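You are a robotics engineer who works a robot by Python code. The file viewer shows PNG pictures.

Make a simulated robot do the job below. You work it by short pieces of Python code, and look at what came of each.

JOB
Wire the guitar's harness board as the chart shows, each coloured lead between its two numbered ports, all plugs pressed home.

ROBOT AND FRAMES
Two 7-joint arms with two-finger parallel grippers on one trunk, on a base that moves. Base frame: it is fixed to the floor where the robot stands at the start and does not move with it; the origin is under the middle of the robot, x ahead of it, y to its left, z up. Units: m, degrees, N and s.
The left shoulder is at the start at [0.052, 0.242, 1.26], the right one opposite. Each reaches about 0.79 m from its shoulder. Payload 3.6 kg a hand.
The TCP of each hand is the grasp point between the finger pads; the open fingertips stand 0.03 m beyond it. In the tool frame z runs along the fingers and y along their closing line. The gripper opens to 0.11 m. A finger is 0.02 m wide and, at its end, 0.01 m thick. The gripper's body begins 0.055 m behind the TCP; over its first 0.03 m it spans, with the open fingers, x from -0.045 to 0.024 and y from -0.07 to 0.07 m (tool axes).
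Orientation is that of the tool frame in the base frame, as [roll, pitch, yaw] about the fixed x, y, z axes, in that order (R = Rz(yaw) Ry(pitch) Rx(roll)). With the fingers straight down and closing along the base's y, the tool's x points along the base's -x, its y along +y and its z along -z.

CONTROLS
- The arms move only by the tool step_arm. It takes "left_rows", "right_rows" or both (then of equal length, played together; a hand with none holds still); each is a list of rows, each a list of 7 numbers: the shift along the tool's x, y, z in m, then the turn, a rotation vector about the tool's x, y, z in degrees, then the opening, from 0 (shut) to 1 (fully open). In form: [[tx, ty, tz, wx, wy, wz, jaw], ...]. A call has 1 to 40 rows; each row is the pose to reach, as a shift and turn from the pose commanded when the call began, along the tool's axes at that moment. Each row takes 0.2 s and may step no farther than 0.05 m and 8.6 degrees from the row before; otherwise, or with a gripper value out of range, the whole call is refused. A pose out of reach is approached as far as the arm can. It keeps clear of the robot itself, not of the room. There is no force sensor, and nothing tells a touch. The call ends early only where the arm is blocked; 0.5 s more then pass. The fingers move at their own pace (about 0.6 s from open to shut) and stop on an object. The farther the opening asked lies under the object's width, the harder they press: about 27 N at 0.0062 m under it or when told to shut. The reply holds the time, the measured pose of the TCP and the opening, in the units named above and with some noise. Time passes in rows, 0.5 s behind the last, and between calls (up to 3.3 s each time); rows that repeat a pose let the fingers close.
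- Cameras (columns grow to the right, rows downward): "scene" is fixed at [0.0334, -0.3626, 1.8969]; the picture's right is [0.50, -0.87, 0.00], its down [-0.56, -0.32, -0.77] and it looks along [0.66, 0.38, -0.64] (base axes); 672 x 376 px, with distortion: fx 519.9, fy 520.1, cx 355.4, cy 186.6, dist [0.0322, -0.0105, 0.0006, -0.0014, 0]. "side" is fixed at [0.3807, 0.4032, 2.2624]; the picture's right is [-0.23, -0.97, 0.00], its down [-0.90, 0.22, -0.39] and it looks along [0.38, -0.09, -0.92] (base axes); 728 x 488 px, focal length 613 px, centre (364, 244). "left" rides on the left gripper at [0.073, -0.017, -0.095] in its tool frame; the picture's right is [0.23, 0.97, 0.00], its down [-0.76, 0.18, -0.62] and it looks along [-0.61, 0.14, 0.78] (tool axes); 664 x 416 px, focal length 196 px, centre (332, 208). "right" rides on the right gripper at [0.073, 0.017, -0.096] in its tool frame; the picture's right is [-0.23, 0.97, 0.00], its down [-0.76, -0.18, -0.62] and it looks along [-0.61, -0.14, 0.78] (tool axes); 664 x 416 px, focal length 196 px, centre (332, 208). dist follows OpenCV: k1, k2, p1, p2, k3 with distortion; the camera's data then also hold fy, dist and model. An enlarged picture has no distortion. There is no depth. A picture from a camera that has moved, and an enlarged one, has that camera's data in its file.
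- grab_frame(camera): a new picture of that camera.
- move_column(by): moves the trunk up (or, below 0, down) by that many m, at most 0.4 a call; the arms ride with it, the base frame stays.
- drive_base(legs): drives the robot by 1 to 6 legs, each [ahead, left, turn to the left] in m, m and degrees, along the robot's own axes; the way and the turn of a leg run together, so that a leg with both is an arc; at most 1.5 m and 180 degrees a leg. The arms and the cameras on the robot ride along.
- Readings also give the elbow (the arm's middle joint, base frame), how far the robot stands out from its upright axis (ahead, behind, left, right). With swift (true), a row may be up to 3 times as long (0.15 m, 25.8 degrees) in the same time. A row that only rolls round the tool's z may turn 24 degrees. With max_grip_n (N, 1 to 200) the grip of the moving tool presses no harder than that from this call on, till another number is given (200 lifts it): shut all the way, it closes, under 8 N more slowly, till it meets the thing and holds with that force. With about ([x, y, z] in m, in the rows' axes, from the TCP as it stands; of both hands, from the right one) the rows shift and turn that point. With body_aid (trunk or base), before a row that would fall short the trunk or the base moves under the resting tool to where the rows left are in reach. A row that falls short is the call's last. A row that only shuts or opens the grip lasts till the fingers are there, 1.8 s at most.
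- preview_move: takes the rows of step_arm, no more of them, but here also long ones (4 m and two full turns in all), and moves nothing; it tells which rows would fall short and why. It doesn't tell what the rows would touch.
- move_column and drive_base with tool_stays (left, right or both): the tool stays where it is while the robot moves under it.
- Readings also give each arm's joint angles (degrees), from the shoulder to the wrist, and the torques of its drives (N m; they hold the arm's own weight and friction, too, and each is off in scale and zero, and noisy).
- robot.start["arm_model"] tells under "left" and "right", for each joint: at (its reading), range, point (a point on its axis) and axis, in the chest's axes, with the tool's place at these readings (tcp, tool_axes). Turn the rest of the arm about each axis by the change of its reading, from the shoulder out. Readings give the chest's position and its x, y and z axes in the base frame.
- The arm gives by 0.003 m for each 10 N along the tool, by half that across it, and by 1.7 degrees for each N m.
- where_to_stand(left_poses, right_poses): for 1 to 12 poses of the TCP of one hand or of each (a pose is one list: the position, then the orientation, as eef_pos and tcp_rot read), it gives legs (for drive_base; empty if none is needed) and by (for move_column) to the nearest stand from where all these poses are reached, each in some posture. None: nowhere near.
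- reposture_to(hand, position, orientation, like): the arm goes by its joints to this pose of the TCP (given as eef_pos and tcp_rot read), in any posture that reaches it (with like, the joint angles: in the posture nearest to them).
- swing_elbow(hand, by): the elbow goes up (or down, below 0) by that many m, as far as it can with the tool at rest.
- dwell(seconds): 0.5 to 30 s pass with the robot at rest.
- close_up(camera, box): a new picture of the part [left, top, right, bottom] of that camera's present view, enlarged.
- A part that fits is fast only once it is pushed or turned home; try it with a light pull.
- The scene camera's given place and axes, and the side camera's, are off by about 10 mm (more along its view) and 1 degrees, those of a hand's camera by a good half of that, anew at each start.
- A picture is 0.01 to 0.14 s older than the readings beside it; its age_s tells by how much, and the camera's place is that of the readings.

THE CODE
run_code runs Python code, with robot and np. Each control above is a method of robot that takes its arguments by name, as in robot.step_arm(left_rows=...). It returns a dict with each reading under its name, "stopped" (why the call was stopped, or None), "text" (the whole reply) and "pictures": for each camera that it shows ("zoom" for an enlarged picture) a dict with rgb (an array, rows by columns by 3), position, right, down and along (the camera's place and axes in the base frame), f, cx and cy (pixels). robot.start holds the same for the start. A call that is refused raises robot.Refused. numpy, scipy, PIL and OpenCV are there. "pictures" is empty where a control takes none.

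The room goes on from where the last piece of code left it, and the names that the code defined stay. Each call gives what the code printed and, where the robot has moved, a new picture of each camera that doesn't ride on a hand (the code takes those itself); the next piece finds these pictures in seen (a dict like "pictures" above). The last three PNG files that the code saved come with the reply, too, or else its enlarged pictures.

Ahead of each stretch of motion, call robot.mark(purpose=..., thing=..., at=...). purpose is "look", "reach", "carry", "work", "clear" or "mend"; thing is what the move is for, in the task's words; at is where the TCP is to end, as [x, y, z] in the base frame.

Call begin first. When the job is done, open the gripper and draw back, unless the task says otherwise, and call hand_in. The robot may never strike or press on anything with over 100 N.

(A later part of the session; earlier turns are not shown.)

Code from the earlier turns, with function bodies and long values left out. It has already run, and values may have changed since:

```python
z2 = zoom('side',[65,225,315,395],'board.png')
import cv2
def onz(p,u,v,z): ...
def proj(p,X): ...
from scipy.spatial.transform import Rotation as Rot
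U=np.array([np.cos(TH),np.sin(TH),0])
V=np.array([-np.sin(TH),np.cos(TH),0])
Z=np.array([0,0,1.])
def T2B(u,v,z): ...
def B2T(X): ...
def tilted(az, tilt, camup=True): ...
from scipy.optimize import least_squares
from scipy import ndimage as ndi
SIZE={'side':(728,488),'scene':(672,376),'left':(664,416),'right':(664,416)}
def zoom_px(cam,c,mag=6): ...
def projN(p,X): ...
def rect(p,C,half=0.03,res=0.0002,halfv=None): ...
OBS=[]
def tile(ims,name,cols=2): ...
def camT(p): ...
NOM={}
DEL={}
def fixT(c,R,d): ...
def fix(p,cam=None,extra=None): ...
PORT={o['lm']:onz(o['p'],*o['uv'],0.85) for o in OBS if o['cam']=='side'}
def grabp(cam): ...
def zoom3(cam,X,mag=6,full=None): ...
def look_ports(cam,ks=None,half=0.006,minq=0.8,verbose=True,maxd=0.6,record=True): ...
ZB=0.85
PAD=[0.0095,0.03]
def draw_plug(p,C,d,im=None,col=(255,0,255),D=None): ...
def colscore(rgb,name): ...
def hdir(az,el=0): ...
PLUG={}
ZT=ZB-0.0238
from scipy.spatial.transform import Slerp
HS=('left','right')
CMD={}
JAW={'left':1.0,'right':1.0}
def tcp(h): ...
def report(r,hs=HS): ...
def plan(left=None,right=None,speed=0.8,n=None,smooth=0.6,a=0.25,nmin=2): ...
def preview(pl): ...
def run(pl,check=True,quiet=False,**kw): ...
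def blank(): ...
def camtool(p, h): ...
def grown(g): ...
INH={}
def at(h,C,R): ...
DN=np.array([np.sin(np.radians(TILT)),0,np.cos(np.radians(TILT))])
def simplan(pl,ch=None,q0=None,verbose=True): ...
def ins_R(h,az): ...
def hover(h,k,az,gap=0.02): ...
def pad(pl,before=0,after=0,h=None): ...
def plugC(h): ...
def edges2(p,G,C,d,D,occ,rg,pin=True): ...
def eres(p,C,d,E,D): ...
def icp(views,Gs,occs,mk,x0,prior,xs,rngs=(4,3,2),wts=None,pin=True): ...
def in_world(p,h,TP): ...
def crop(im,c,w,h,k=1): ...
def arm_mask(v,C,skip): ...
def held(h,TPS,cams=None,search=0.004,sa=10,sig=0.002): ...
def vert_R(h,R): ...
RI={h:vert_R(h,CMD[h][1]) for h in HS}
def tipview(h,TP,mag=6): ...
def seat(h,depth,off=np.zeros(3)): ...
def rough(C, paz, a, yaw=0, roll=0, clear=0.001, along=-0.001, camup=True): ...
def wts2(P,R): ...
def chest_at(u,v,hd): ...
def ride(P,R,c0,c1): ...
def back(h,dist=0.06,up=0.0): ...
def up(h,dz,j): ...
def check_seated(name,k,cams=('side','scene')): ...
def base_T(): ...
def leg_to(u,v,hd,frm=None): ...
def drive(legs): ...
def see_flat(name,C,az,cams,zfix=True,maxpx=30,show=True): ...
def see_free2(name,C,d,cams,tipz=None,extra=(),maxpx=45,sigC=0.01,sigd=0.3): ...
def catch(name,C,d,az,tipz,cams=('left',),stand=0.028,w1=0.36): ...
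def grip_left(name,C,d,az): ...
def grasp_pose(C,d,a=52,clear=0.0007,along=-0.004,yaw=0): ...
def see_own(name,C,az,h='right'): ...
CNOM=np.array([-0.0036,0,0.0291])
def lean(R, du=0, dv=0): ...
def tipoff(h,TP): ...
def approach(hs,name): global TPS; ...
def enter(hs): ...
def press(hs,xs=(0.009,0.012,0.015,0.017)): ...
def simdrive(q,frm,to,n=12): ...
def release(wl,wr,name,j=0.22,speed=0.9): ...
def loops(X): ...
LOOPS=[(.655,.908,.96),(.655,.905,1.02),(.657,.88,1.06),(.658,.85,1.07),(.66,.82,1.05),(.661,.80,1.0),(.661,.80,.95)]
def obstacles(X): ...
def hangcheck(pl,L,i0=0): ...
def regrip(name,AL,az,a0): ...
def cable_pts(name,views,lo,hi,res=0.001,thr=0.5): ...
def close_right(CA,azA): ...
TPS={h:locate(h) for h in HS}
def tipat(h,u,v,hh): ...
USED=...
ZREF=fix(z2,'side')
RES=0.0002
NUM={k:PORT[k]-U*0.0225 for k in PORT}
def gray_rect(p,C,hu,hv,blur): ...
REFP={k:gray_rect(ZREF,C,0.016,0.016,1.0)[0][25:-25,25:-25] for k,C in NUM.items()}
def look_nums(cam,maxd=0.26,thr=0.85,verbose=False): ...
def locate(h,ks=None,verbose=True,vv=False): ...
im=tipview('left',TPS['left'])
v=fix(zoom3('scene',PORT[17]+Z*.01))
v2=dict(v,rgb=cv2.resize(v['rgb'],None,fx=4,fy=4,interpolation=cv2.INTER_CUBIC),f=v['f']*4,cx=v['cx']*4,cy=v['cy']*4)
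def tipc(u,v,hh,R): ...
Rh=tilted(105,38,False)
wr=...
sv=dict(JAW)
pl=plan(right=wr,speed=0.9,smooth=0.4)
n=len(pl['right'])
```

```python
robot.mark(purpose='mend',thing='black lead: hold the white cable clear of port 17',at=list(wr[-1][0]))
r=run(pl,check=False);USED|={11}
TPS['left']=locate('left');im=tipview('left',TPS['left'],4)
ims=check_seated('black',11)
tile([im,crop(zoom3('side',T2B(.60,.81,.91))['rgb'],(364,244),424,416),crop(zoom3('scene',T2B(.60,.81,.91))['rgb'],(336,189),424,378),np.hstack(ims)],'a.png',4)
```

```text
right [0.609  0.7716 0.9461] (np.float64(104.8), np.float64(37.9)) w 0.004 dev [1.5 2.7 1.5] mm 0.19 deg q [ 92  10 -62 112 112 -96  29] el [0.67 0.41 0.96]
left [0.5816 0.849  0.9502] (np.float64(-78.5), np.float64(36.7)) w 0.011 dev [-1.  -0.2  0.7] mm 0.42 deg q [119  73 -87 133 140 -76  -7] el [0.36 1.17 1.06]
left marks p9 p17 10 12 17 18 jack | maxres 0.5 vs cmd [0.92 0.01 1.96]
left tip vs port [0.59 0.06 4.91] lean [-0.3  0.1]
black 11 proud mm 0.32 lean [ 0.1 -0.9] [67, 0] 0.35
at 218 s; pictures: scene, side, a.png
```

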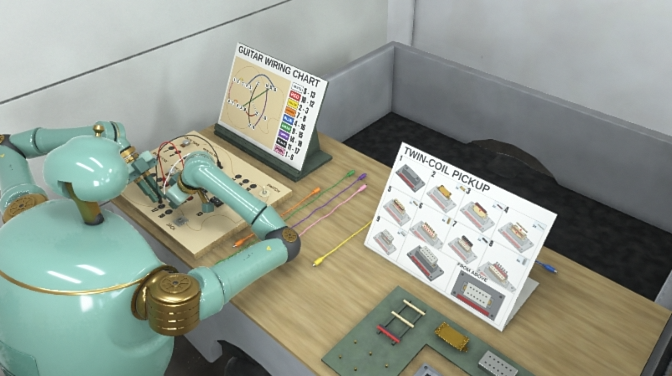

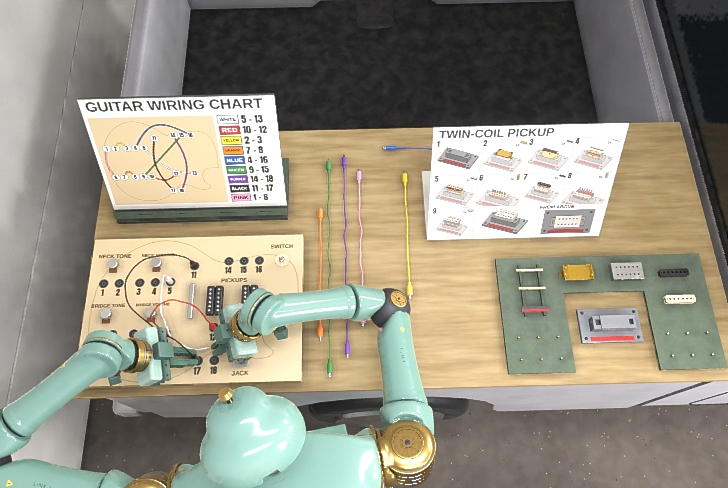

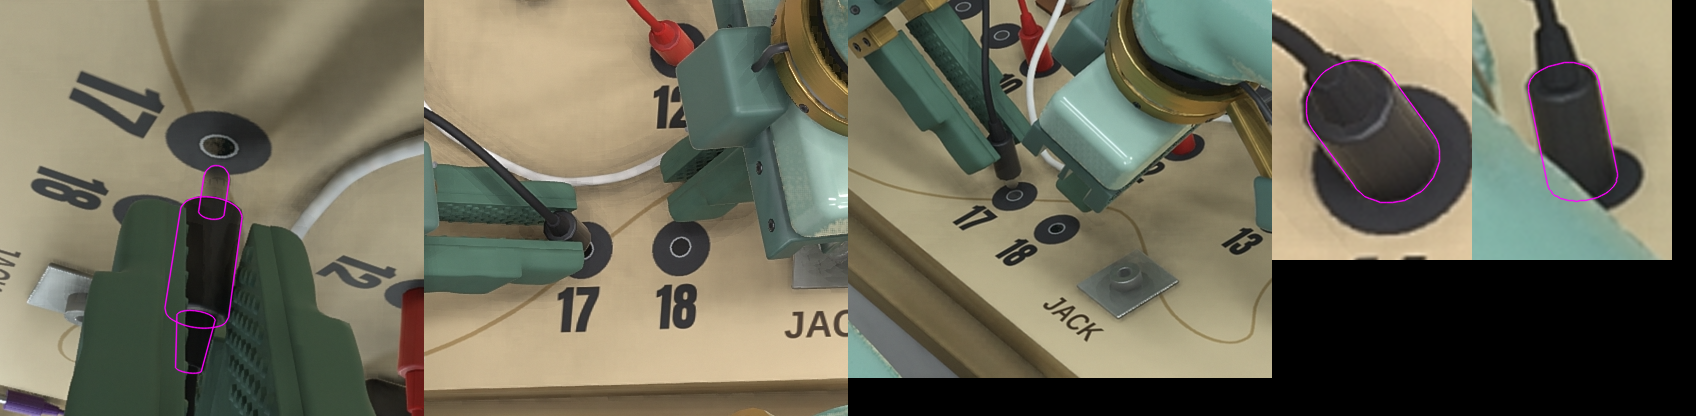

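```python
robot.mark(purpose='work',thing='black lead: press plug into port 17',at=list(seat('left',0.01)[0]))
CMD['left']=TPS['left'];RI['left']=vert_R('left',CMD['left'][1])
r=run({'left':[(*seat('left',x),0.) for x in(-0.002,0.0005,0.0035,0.006)]},check=False,quiet=True)
TPS['left']=locate('left');i1=[tipview('left',TPS['left'])];i2=[];i3=[]
if tipoff('left',TPS['left'])[2]<-2.6:
    i2=press(['left'])
    if tipoff('left',TPS['left'])[2]<-9.55:i3=press(['left'],(0.012,0.0082))
tile(i1+i2+i3,'a.png',3)
```

```text
left marks p9 p17 5 10 12 17 18 jack | maxres 0.8 vs cmd [-0.31 -0.54  1.71]
left tip vs port [ 0.02 -0.78 -4.15] lean [ 0.4 -0.3]
left marks p9 5 10 17 18 jack | maxres 0.8 vs cmd [-0.48  0.02  6.97]
left tip vs port [ 0.1  -0.6  -9.71] lean [ 0.7 -0.8]
left marks p9 5 10 17 18 jack | maxres 1.0 vs cmd [-0.3   0.31 -1.81]
left tip vs port [-0.03  0.17 -9.92] lean [ 0.3 -0.2]
at 220 s; pictures: scene, side, a.png
```

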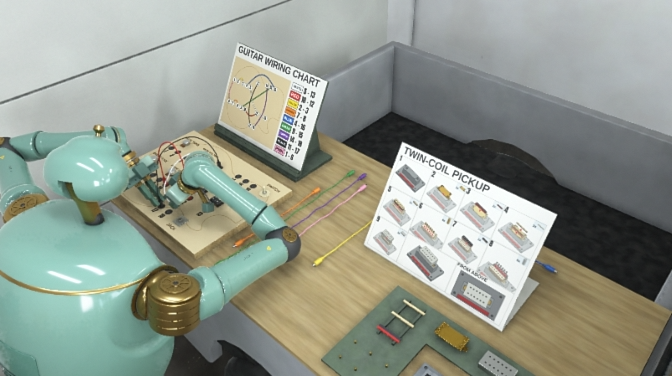

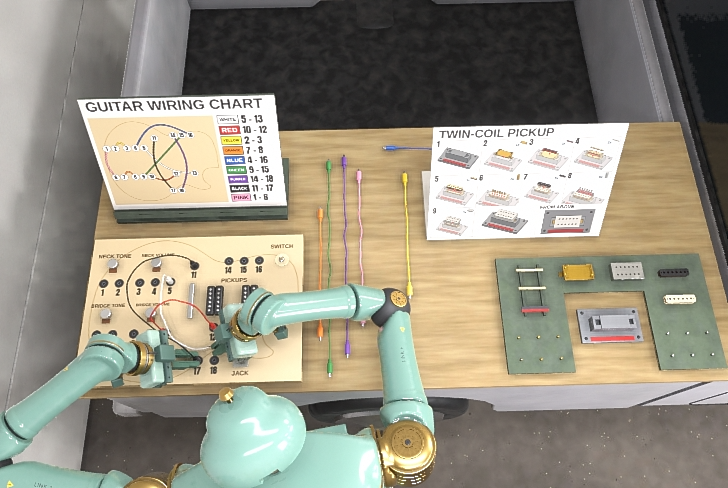

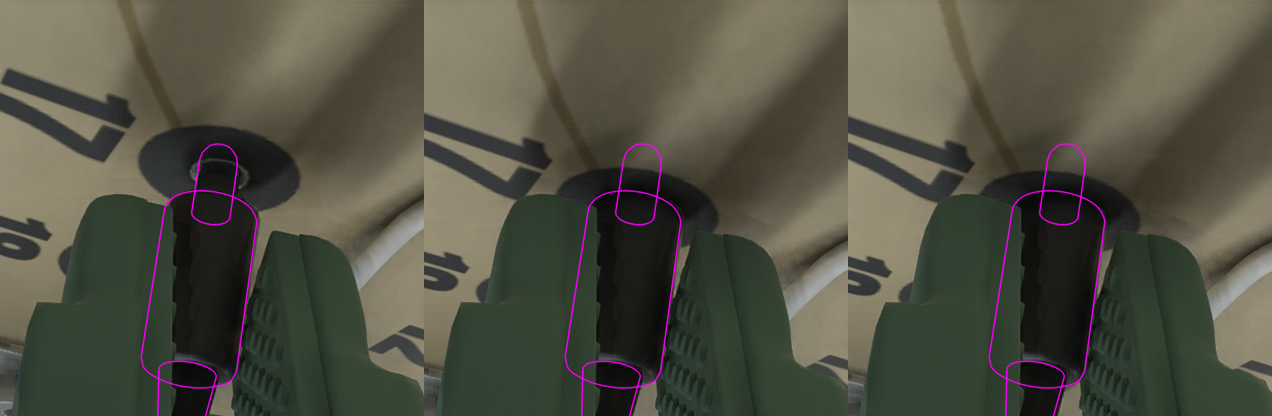

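```python
x=PLUG['purple','far'];CA=np.r_[x[:2],ZT+.006];azA=x[3];Pg,Rg=grasp_pose(CA,hdir(azA))
robot.mark(purpose='clear',thing='black lead',at=list(Pg))
r=robot.swing_elbow(hand='right',by=0.11);report(r,['right'])
wl=[(*back('left',0.03),0.24,2),(back('left',0.07,0.04)[0],CMD['left'][1],0.24),(T2B(.57,.92,1.13),tilted(-70,38,False),0.4)]
wr=[(back('right',0.05,0.02)[0]-U*.012,CMD['right'][1],0.05,1.5),(T2B(.66,.66,1.07),tilted(80,34,False),0.1),(T2B(.92,.52,1.04),tilted(8,48),0.26),(Pg+Z*0.03-U*0.01,Rg,0.26)]
JAW['left']=0.22;pl=plan(left=wl,right=wr,speed=0.9);n=len(pl['right']);pl['left']=[(*CMD['left'],.22)]*2+pad(plan(left=wl,n=12)['left'],0,n-14,'left');q,b=simplan(pl)
if b['r arm-table'][0]>0.02 and b['r-chart'][0]>0.02:
    robot.mark(purpose='reach',thing='purple lead',at=list(Pg))
    r=run(pl);USED|={11,17}
    ims=check_seated('black',11)+check_seated('black',17)
    CA,azA,im=see_own('purple',CA,azA)
    vs=[fix(zoom3('side',T2B(.71,.85,.95),2.5)),fix(zoom3('scene',T2B(.70,.85,.97),3.5))]
    tile([np.hstack(ims),np.hstack([im[:378],vs[0]['rgb'][50:428,80:620],vs[1]['rgb'][:,80:600]])],'a.png',1)
```

```text
right [0.6085 0.77   0.9457] (np.float64(104.9), np.float64(37.8)) w 0.004 dev [0.9 1.1 1. ] mm 0.20 deg q [113  17 -84 112 116 -67  18] el [0.68 0.38 1.07]
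rows 35 {'l-loops': (0.016, 'body', 3), 'r arm-table': (0.078, 'upper', 33), 'r-chart': (0.066, 'body', 34), 'r-loops': (0.038, 'body', 0), 'arms': (0.023, 'finger', 'finger', 0)}
   left [ 126   75  -62  118  163 -103   13] err 0.0278 margin (1, 5) elbow [0.34 1.17 1.08]
   right [ 101   24  -71   58   60  -72 -112] err 0.0002 margin (26, 5) elbow [0.68 0.33 1.01]
   plug distance [0.05 0.05 0.05 0.06 0.07 0.09 0.12 0.15 0.19 0.22 0.25 0.27 0.29 0.31
 0.33 0.34 0.36 0.38 0.4  0.41 0.43 0.45 0.47 0.48 0.5  0.52 0.54 0.57
 0.6  0.63 0.65 0.66 0.67 0.67 0.67]
NOT RUN 35 left hand would fall short: row 11, 12, 13, 14, 15, 16, 17, 18, 19, 20, 21, 22, 23, 24, 25, 26, 27, 28, 29, 30, 31, 32, 33, 34, 35 (row 11: joint 5 at its end (1 is at the shoulder); short by 0.026 m and 2.0 degrees; another posture of the arm reaches the last pose; with body_aid the robot looks for a place from which the rows are in reach)
black 11 proud mm 0.41 lean [ 0.2 -0.7] [67, 0] 0.38
black 17 proud mm 0.21 lean [1.  1.1] [71, 69] 0.34
code16:69: RuntimeWarning: invalid value encountered in divide
  k=m/m.sum()-0.7*(m2&~m)/max(1,(m2&~m).sum());ys,xs=np.where(m2)
Traceback (most recent call last):
  File "code90", line 11, in <module>
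    CA,azA,im=see_own('purple',CA,azA)
              ~~~~~~~^^^^^^^^^^^^^^^^^
  File "code58", line 5, in see_own
    C=np.r_[C[:2],ZT+.006];C1,x,info,pf,oc=plug_ray(h,name,C,az,LAST[h+'_width'],grabp(h));az=x[2]
                                           ~~~~~~~~^^^^^^^^^^^^^^^^^^^^^^^^^^^^^^^^^^^^^^^
  File "code24", line 3, in plug_ray
    sh,q=coarse_shift(pf,sc*~oc,C,hdir(az),30,);C1=onz(pf,*(projN(pf,C)+sh),C[2])
         ~~~~~~~~~~~~^^^^^^^^^^^^^^^^^^^^^^^^^^
  File "code16", line 70, in coarse_shift
    t=k[ys.min():ys.max()+1,xs.min():xs.max()+1].astype(np.float32);s2=np.pad(sc.astype(np.float32),maxpx)
        ~~~~~~^^
ValueError: zero-size array to reduction operation minimum which has no identity
at 222 s; pictures: scene, side, 1358_zoom.png, 1360_zoom.png, 1362_zoom.png
```

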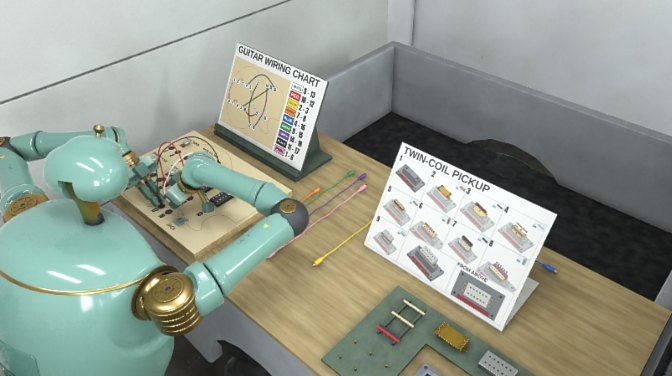

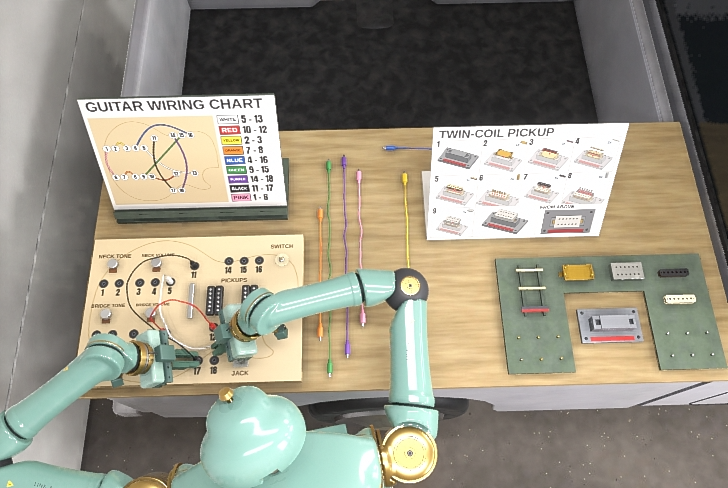

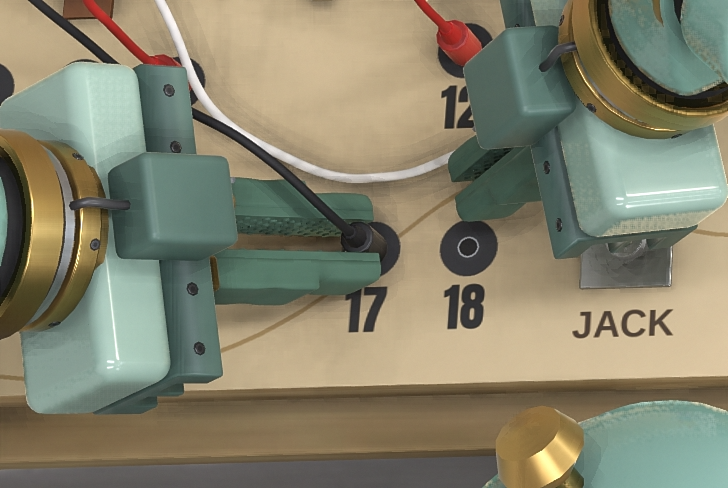

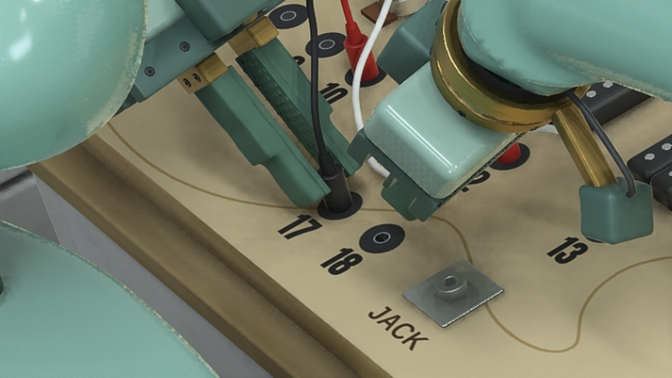

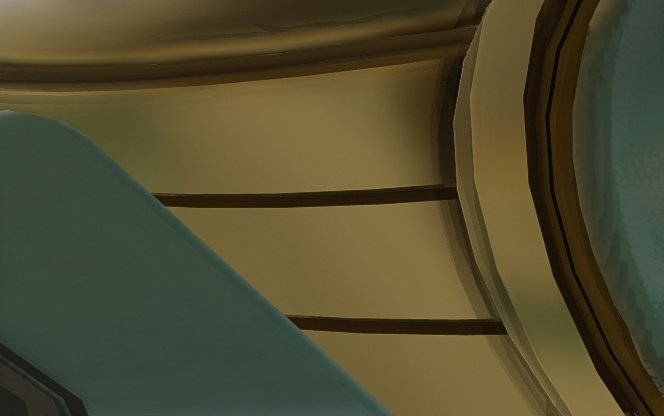

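```python
wl=[(*back('left',0.03),0.24,2),(back('left',0.06,0.04)[0],tilted(-72,42,False),0.24),(T2B(.585,.89,1.14),tilted(-58,52,False),0.4)]
JAW['left']=0.22;pl=plan(left=wl,right=wr,speed=0.9);n=len(pl['right']);pl['left']=[(*CMD['left'],.22)]*2+pad(plan(left=wl,n=12)['left'],0,n-14,'left');q,b=simplan(pl)
robot.mark(purpose='reach',thing='purple lead',at=list(Pg))
r=run(pl)
if r:
    ims=check_seated('black',11)+check_seated('black',17)
    CA,azA,im=see_own('purple',CA,azA)
    vs=[fix(zoom3('side',T2B(.71,.85,.95),2.5)),fix(zoom3('scene',T2B(.70,.85,.97),3.5))]
    tile([np.hstack(ims),np.hstack([im[:378],vs[0]['rgb'][50:428,80:620],vs[1]['rgb'][:,80:600]])],'a.png',1)
else:blank()
```

```text
rows 35 {'l-loops': (0.017, 'body', 3), 'r arm-table': (0.078, 'upper', 33), 'r-chart': (0.066, 'body', 34), 'r-loops': (0.038, 'body', 0), 'arms': (0.023, 'finger', 'finger', 0)}
   left [138  77 -75 121 157 -84  14] err 0.0001 margin (7, 5) elbow [0.32 1.17 1.09]
   right [ 101   24  -71   58   60  -72 -112] err 0.0002 margin (26, 5) elbow [0.68 0.33 1.01]
   plug distance [0.05 0.05 0.05 0.06 0.07 0.09 0.11 0.14 0.17 0.2  0.22 0.24 0.26 0.28
 0.29 0.31 0.33 0.34 0.36 0.38 0.4  0.41 0.43 0.45 0.47 0.49 0.51 0.54
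 0.57 0.6  0.62 0.63 0.64 0.64 0.64]
left [0.5821 0.8894 1.1403] (np.float64(-57.7), np.float64(52.0)) w 0.0439 dev [-2.9 -0.6  0.3] mm 0.21 deg q [134  77 -71 122 157 -85  14] el [0.32 1.17 1.09]
right [1.0614 0.4986 0.9361] (np.float64(-0.6), np.float64(52.0)) w 0.0282 dev [-0.4 -1.7  1.9] mm 0.58 deg q [ 102   24  -73   58   60  -72 -112] el [0.68 0.33 1.02]
black 11 proud mm 0.21 lean [-0.2 -0.6] [66, 75] 0.32
black 17 proud mm 0.03 lean [0.5 0.8] [80, 73] 0.34
purple lying [1.0932 0.4985 0.8841] shift [ 0.6 -1.8  0. ] az -0.1 grow 0.06 [100] 0.34
at 229 s; pictures: scene, side, a.png
```

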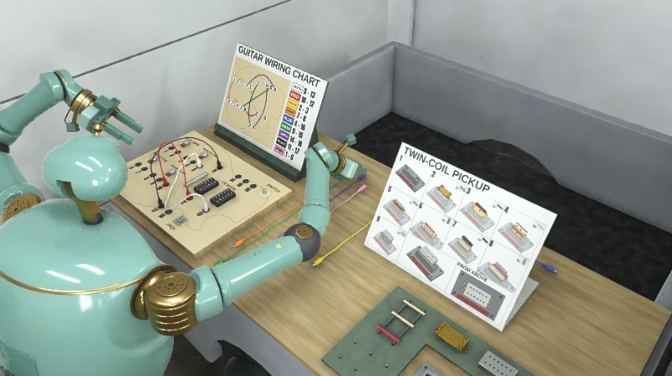

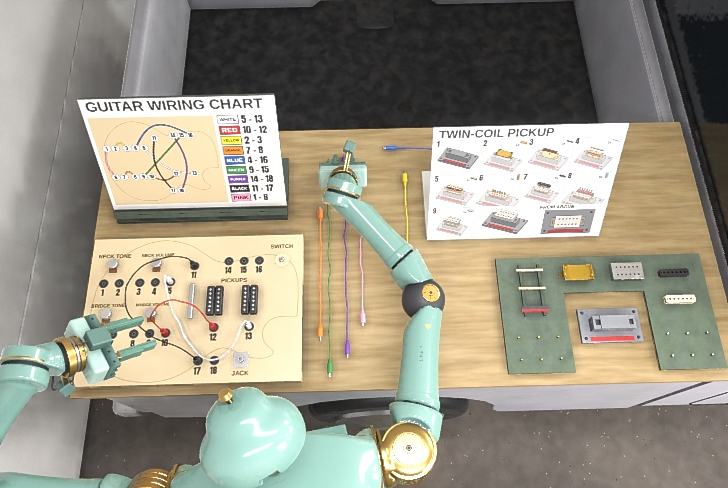

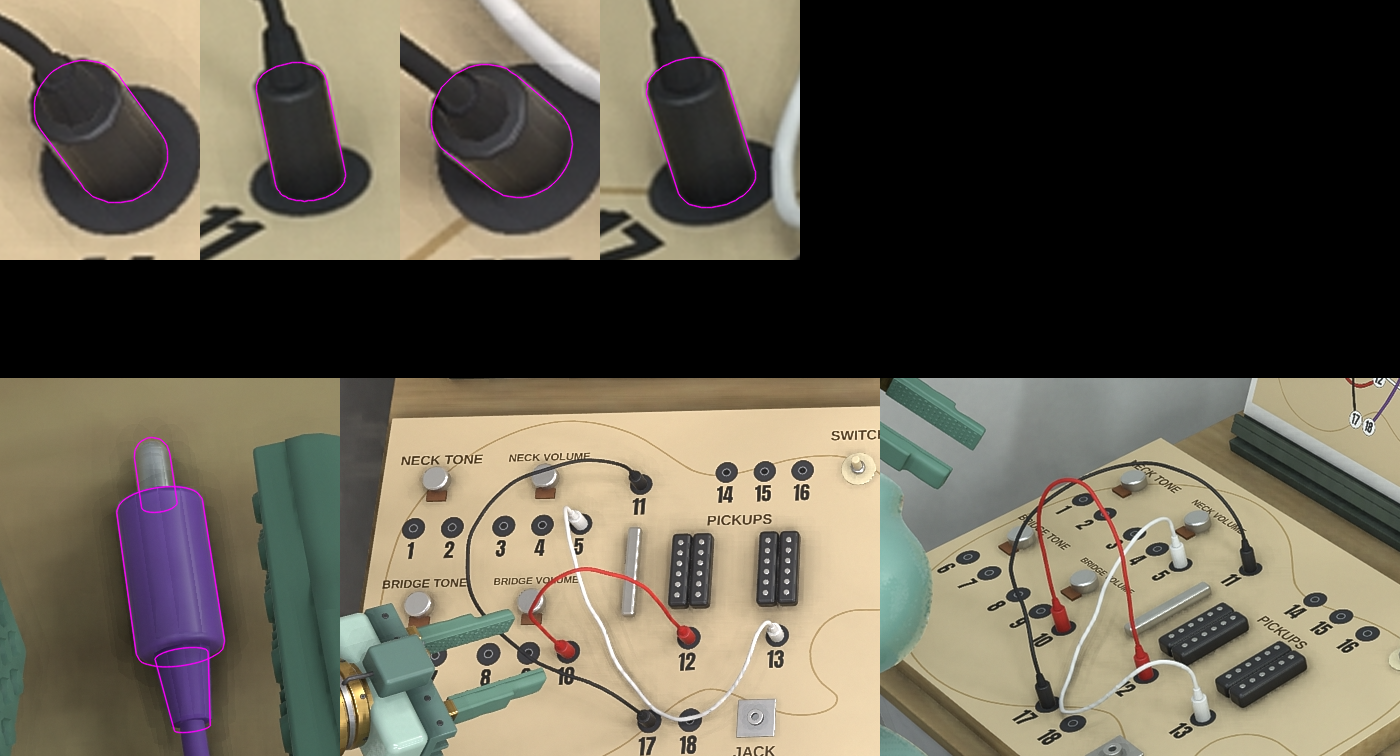

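```python
def trace(name,views,k0,k1,L,n=24,leanv=0.0):
    # fit a smooth arch between two seated plugs to the fixed cameras' colour masks
    DT=[ndi.distance_transform_edt(~(cv2.morphologyEx((colscore(v['rgb'],name)>0.4).astype(np.uint8),cv2.MORPH_TOPHAT,np.ones((11,11),np.uint8))>0)) for v in views]
    a,b=PORT[k0]+Z*.032,PORT[k1]+Z*.032;t=np.linspace(0,1,40)[:,None];from math import comb
    def curve(x):
        cp=[a,a+Z*abs(x[0]),x[2:5],x[5:8],x[8:11],b+Z*abs(x[1]),b];return sum(comb(6,i)*t**i*(1-t)**(6-i)*c for i,c in enumerate(cp))
    def res(x):
        c=curve(x);o=[]
        for v,d in zip(views,DT):uv=projN(v,c);o.append(ndi.map_coordinates(d,[uv[:,1],uv[:,0]],order=1,mode='nearest'))
        return np.r_[np.concatenate(o),(np.linalg.norm(np.diff(c,axis=0),axis=1).sum()-L)*1500]
    best=None;side=np.cross(Z,b-a);side/=np.linalg.norm(side)
    for an in np.radians([-80,-55,-30,0,30,55,80]):
        upv=(Z*np.cos(an)+side*np.sin(an))*L*.45;x0=np.r_[.06,.06,a+upv,(a+b)/2+upv,b+upv];s=least_squares(res,x0,loss='soft_l1',f_scale=4,x_scale=.01,max_nfev=60)
        if best is None or s.cost<best.cost:best=s
    c=curve(best.x);print(name,'cost',round(best.cost),np.round([B2T(p) for p in c[3::5]],3).tolist());return np.array([B2T(p) for p in c])
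ARCH={'black':trace('black',vs,17,11,0.436),'red':trace('red',vs,10,12,0.318)}
def setloops():
    global LOOPS;LOOPS=np.vstack([a[::2] for a in ARCH.values()])
setloops()
def take_far(name,CA,azA,yaw=0):
    CMD['right']=tcp('right');Pg,Rg=grasp_pose(CA,hdir(azA),clear=0.0003,yaw=yaw);j=0.22 if yaw==0 else 0.27
    pl=plan(right=[(Pg+Z*0.010-U*0.002,Rg,j),(Pg,Rg,j)],n=5);pl['right']+=[(Pg,Rg,0.0)]
    r=run(pl,check=False);INH['right']=(CNOM.copy(),DN.copy());return r
r=take_far('purple',CA,azA);im=crop(draw_plug(camtool(zoom3('right',plugC('right')),'right'),*INH['right']),(332,208),300,416)
wr=[at('right',CA+Z*.06-U*.015,tilted(0,55)),at('right',T2B(.95,.50,1.17),tilted(8,75)),at('right',T2B(.78,.505,1.315),tilted(25,100)),at('right',T2B(.68,.513,1.3755),tilted(38,110))+(None,1.6)]
wl=[(T2B(.59,.74,1.13),tilted(-68,44,False),0.4),(T2B(.62,.615,1.0),tilted(-76,38,False),0.4)]
pl=plan(right=wr,left=wl,speed=0.85,smooth=1.0);q,b=simplan(pl)
robot.mark(purpose='carry',thing='purple lead',at=list(wr[-1][0]))
if r['right_width']>0.009 and b['arms'][0]>0.03:r=run(pl)
C=T2B(.65,.50,.90);pz=zoom3('left',C,3);tile([np.hstack([im,pz['rgb']]),zoom3('scene',C,4)['rgb']],'a.png',2)
```

```text
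black cost 61 [[0.592, 0.841, 0.971], [0.615, 0.89, 0.99], [0.651, 0.943, 0.984], [0.695, 0.975, 0.981], [0.742, 0.973, 0.987], [0.782, 0.939, 0.993], [0.806, 0.89, 0.979], [0.811, 0.856, 0.942]]
red cost 4 [[0.652, 0.906, 0.992], [0.659, 0.895, 1.04], [0.669, 0.872, 1.063], [0.677, 0.845, 1.064], [0.676, 0.821, 1.04], [0.669, 0.806, 1.005], [0.663, 0.8, 0.98], [0.661, 0.8, 0.949]]
right [1.0736 0.499  0.9045] (np.float64(0.1), np.float64(52.0)) w 0.0103 dev [1.2 0.5 0.7] mm 0.17 deg q [  99   22  -74   52   58  -65 -115] el [0.68 0.35 1.  ]
rows 23 {'l-loops': (0.068, 'finger', 3), 'r arm-table': (0.071, 'upper', 0), 'r arm-board': (0.095, 'wrist', 0), 'r-chart': (0.068, 'body', 2)}
   left [126  26 -86 121 119 -64  31] err 0.0001 margin (7, 5) elbow [0.55 1.01 1.13]
   right [128  56 -41 131  74 -76 -97] err 0.0001 margin (13, 4) elbow [0.58 0.17 1.12]
   plug distance [0.66 0.66 0.64 0.62 0.59 0.55 0.52 0.49 0.46 0.43 0.41 0.38 0.36 0.35
 0.35 0.35 0.36 0.37 0.39 0.4  0.41 0.41 0.41]
left [0.6183 0.6143 0.9992] (np.float64(-75.2), np.float64(38.2)) w 0.0439 dev [-1.7 -0.7 -0.8] mm 0.53 deg q [130  26 -89 122 119 -60  30] el [0.54 1.01 1.14]
right [0.6566 0.4955 1.3704] (np.float64(37.9), np.float64(109.8)) w 0.0103 dev [-0.9  0.1  1.5] mm 0.30 deg q [129  55 -41 130  75 -76 -97] el [0.58 0.17 1.12]
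at 238 s; pictures: scene, side, a.png
```

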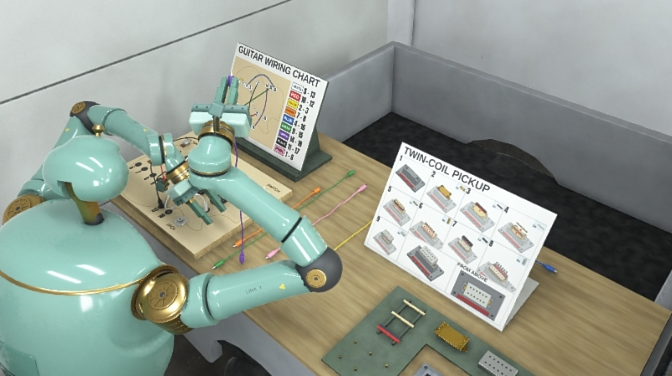

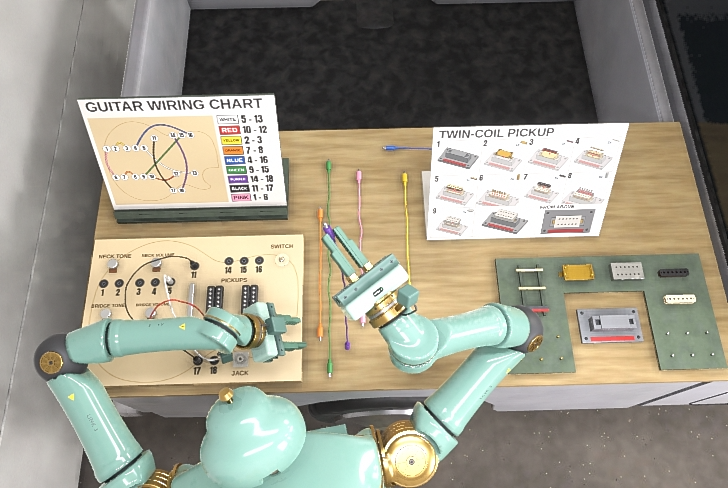

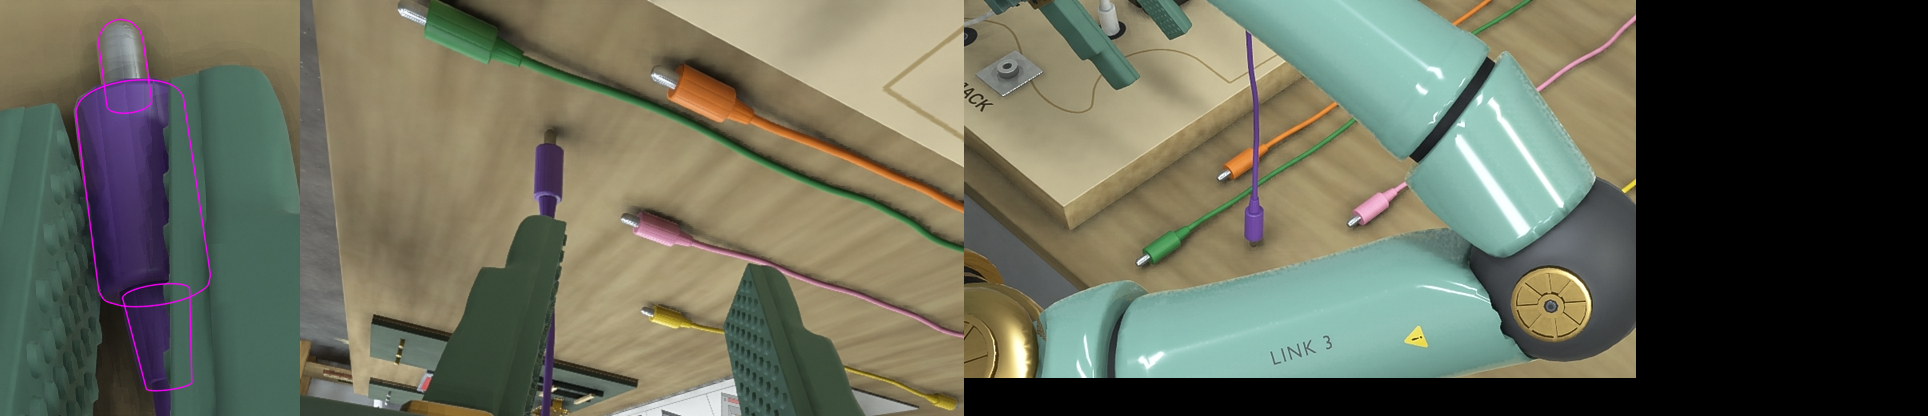

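```python
tip=onz(fix(pz),251,131,ZT);print(B2T(tip))
CB,dB,i0=see_free2('purple',tip+Z*.02,-Z,['left','scene','side'],tipz=ZT)
o=catch('purple',CB,dB,-85,ZT,cams=('left','scene','side'))
if o:
    CB,dB,i1=o;r=grip_left('purple',CB,dB,-85)
    TPS={h:tcp(h) for h in HS};fl,i2=held('left',TPS,cams=['left','scene']);tile(i1+i2[:2],'a.png',5)
else:tile(i0,'a.png',3)
```

```text
[0.6085 0.4992 0.8781]
purple free [0.6119 0.4997 0.8988] lean u,v [-9.5  1.5] grow -0.12 [79, 74, 69] 0.3
   refined [0.6119 0.4997 0.8989] lean [-9.2  2. ] [99, 77, 70] 0.42 sd [0.  0.  0.1] [0.2 0.3]
{'l arm-table': (0.15, 'upper', 3), 'l arm-board': (0.13, 'wrist', 3), 'l-chart': (0.265, 'body', 3), 'l-poster': (0.314, 'finger', 3), 'l-wall': (0.365, 'upper', 0), 'l-cab': (0.898, 'finger', 3), 'l-tray': (0.364, 'finger', 3), 'l-loops': (0.034, 'fore', 3), 'arms': (0.207, 'wrist', 'box', 3)}
left [0.6129 0.544  0.9396] (np.float64(-97.2), np.float64(36.3)) w 0.0399 dev [-1.9 -1.  -3.6] mm 0.20 deg q [120  11 -91 109 125 -61  20] el [0.59 0.94 1.1 ]
purple free [0.6122 0.4985 0.8999] lean u,v [-10.7   3.1] grow -0.22 [66, 74, 68] 1.21
   refined [0.6123 0.4979 0.899 ] lean [-10.1   2.1] [77, 79, 29] 0.64 sd [0.  0.1 0.2] [0.2 0.5]
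left [0.6167 0.5147 0.9214] (np.float64(-98.4), np.float64(36.2)) w 0.0106 dev [ 2.1 -0.1  0.7] mm 0.16 deg q [118   6 -92 104 123 -59  20] el [0.6  0.91 1.09]
left held: own view [1.46 0.86] 36.2 all [ 1.27 -0.89] 39.0 c [ 0.6 -0.2 27.4] ['left', 'scene'] [52, 45] rms 0.41 sd [0.1  0.12] 0.8
at 241 s; pictures: scene, side, a.png
```

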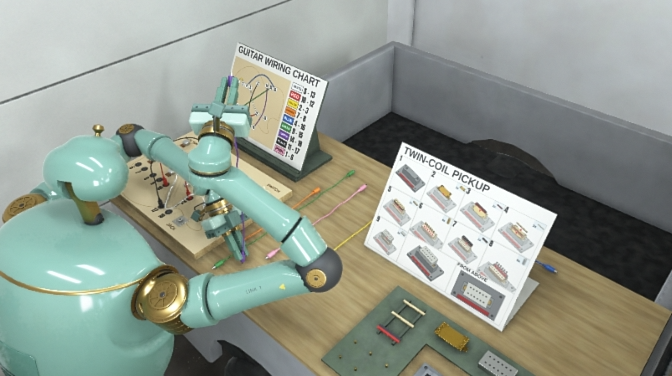

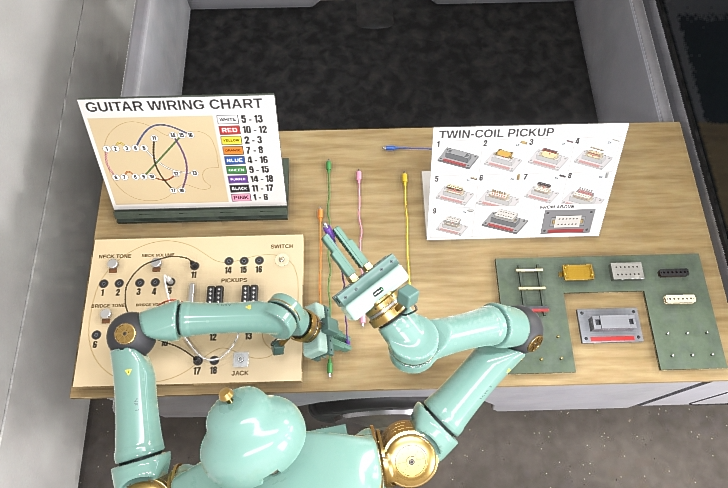

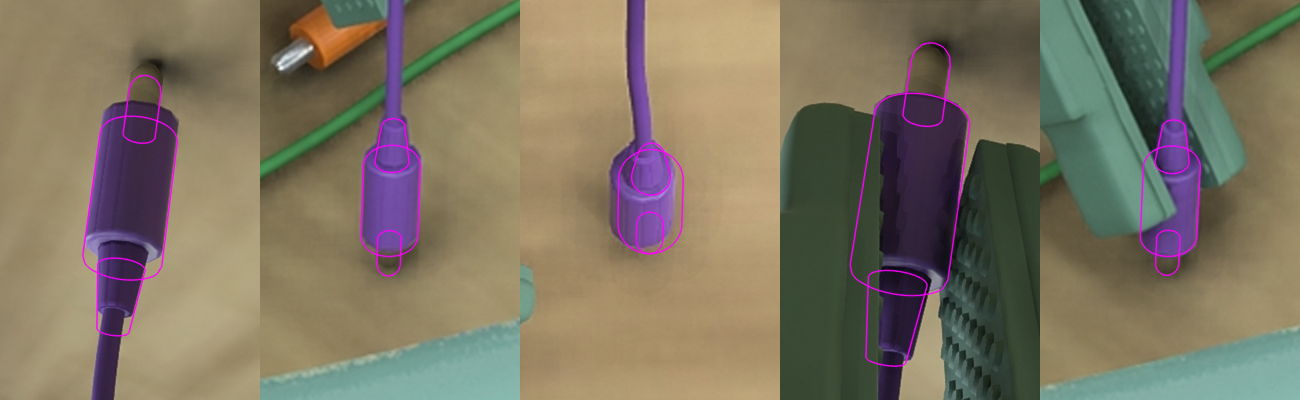

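```python
INH['left']=(fl[0]*[1,0,1],fl[1])
Rm=Slerp([0,1],Rot.from_matrix([CMD['right'][1],lean(ins_R('right',80),0,8)]))
wr=[at('right',T2B(.73,.55,1.25),Rm(0.4).as_matrix()),at('right',T2B(.81,.72,1.06),Rm(0.95).as_matrix()),hover('right',14,80,0.02)]
wl=[at('left',T2B(.605,.52,.98),ins_R('left',-90)),at('left',T2B(.57,.66,1.04),ins_R('left',-84)),at('left',T2B(.56,.78,1.02),ins_R('left',-82)),at('left',T2B(.562,.794,ZB+.041),ins_R('left',-82))]
pl=plan(left=wl,right=wr,speed=0.9,smooth=1.0);q,b=simplan(pl)
robot.mark(purpose='carry',thing='purple lead to ports 14 and 18',at=list(wr[-1][0]))
r=run(pl) if b['arms'][0]>0.03 else None
if r:
    TG={'left':18,'right':14};TPS={h:locate(h) for h in HS}
    fl,i1=held('left',TPS);fr,i2=held('right',TPS)
    vs=[fix(zoom3('side',T2B(.59,.80,.91))),fix(zoom3('scene',T2B(.59,.80,.91)))]
    tile(i1+[crop(vs[0]['rgb'],(364,244),260,400)]+i2+[crop(vs[1]['rgb'],(336,189),260,378)],'a.png',5)
```

```text
rows 31 {'l-loops': (0.01, 'body', 30), 'r-loops': (0.075, 'finger', 30)}
   left [116  70 -81 138 140 -74  -3] err 0.0002 margin (6, 4) elbow [0.38 1.16 1.06]
   right [109  15 -77  78 115 -77  14] err 0.0001 margin (12, 4) elbow [0.68 0.38 1.05]
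   plug distance [0.48 0.48 0.47 0.46 0.44 0.42 0.39 0.37 0.34 0.32 0.3  0.29 0.27 0.26
 0.25 0.25 0.25 0.24 0.24 0.25 0.25 0.25 0.26 0.26 0.26 0.26 0.26 0.26
 0.26 0.26 0.26]
left [0.5619 0.8114 0.9682] (np.float64(-82.0), np.float64(38.8)) w 0.0106 dev [2.2 0.8 3.5] mm 0.22 deg q [114  69 -78 138 140 -76  -2] el [0.38 1.16 1.06]
right [0.8186 0.7572 0.9649] (np.float64(80.4), np.float64(38.0)) w 0.0104 dev [1.5 2.4 1.2] mm 0.24 deg q [109  15 -78  78 116 -77  13] el [0.68 0.38 1.05]
left marks p18 12 13 17 18 jack | maxres 0.3 vs cmd [2.46 1.43 3.37]
right marks p9 p14 p15 p16 11 14 15 pickups | maxres 0.7 vs cmd [-0.2   1.39  1.15]
left held: own view [0.11 1.62] 36.4 all [-0.26  1.99] 39.1 c [-0.5 -0.  29.1] ['left', 'side', 'scene'] [57, 40, 51] rms 0.34 sd [0.11 0.08] 0.4
right held: own view [ 0.04 -0.07] 36.2 all [0.22 0.6 ] 36.8 c [-3.7 -0.  29.7] ['right', 'left', 'side'] [55, 64, 24] rms 0.47 sd [0.06 0.03] 0.2
at 247 s; pictures: scene, side, a.png
```

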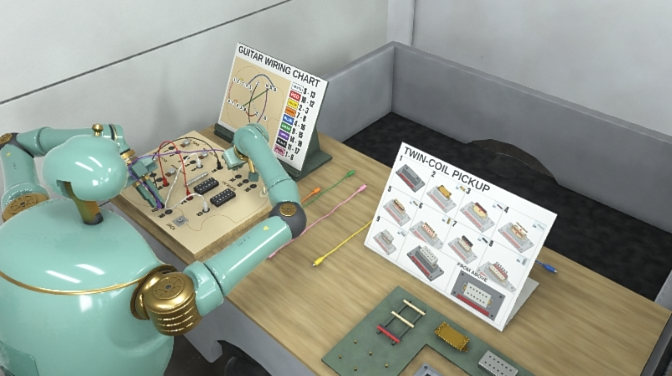

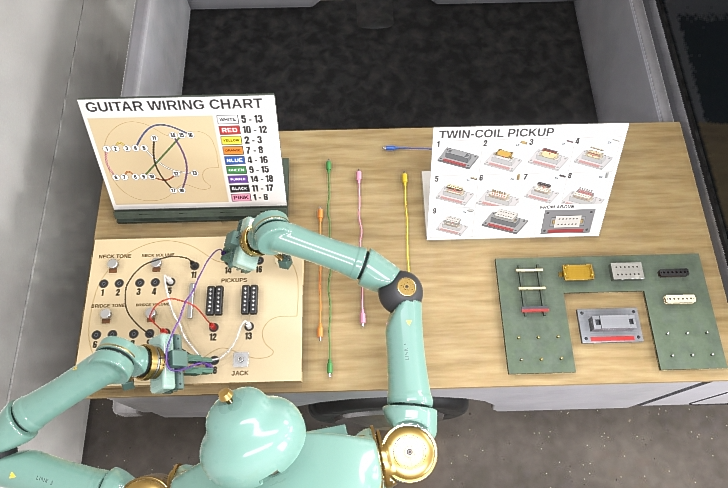

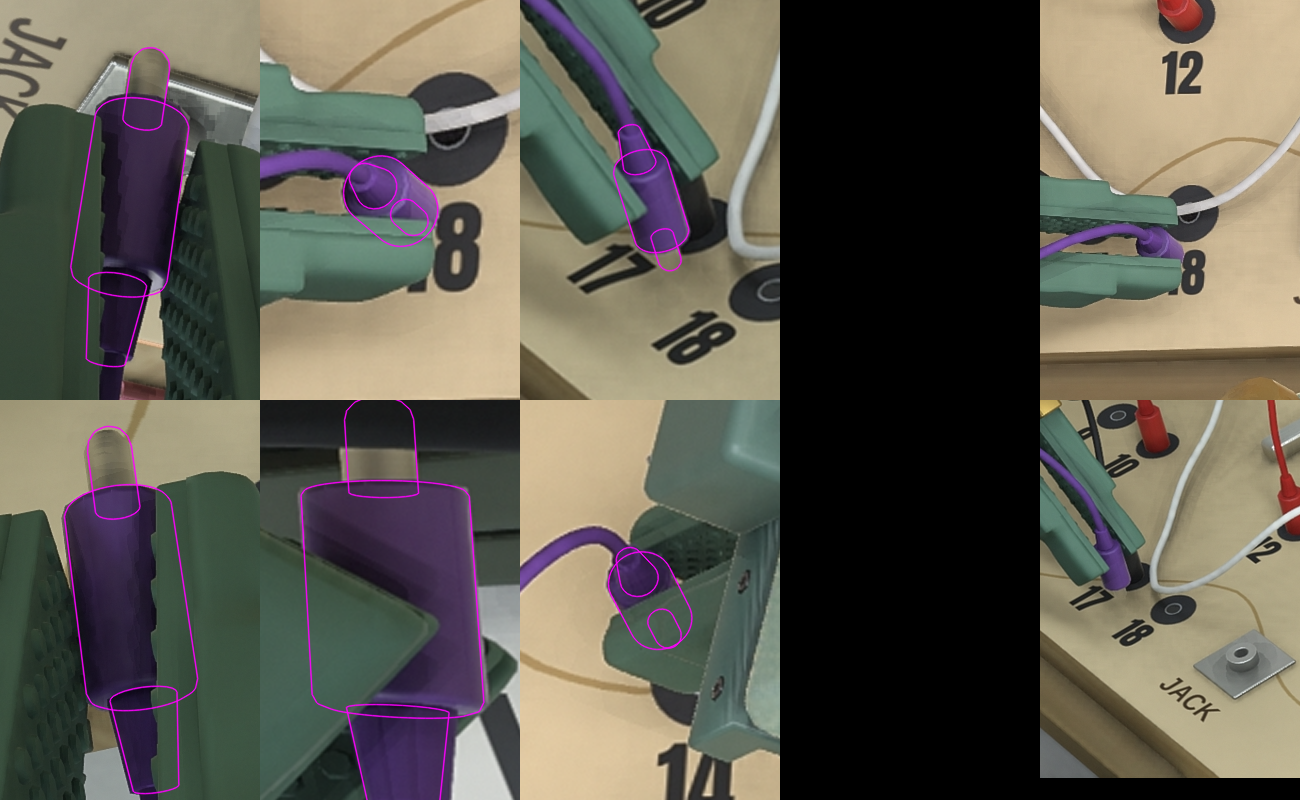

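```python
print(TG,fl,fr,INH,JAW)
for h in HS:print(h,np.round(B2T(CMD[h][0]),4),np.round(B2T(TPS[h][0]),4))
```

```text
{'left': 18, 'right': 14} (array([-0.0005, -0.    ,  0.0291]), array([0.6308, 0.    , 0.7759])) (array([-0.0037, -0.    ,  0.0297]), array([0.5988, 0.    , 0.8009])) {'right': (array([-0.0036,  0.    ,  0.0291]), array([0.6157, 0.    , 0.788 ])), 'left': (array([ 0.0006, -0.    ,  0.0274]), array([0.6296, 0.    , 0.7769]))} {'left': 0.0, 'right': 0.0}
left [0.5597 0.8106 0.9647] [0.5621 0.8121 0.968 ]
right [0.8171 0.7547 0.9637] [0.8169 0.7561 0.9648]
at 247 s; pictures: none, as the robot has not moved
```

```python
from PIL import Image
a=robot.grab_frame(camera='side')['pictures'];b=robot.grab_frame(camera='scene')['pictures']
print(a.keys())
Image.fromarray(a['side']['rgb']).resize((1456,976)).save('side.png')
Image.fromarray(b['scene']['rgb']).resize((1344,752)).save('scene.png')
l=robot.grab_frame(camera='left')['pictures']['left']['rgb'];r=robot.grab_frame(camera='right')['pictures']['right']['rgb']
Image.fromarray(np.vstack([l,r])).resize((996,1248)).save('hands.png')
```

```text
dict_keys(['side'])
at 247 s; pictures: side.png, scene.png, hands.png
```

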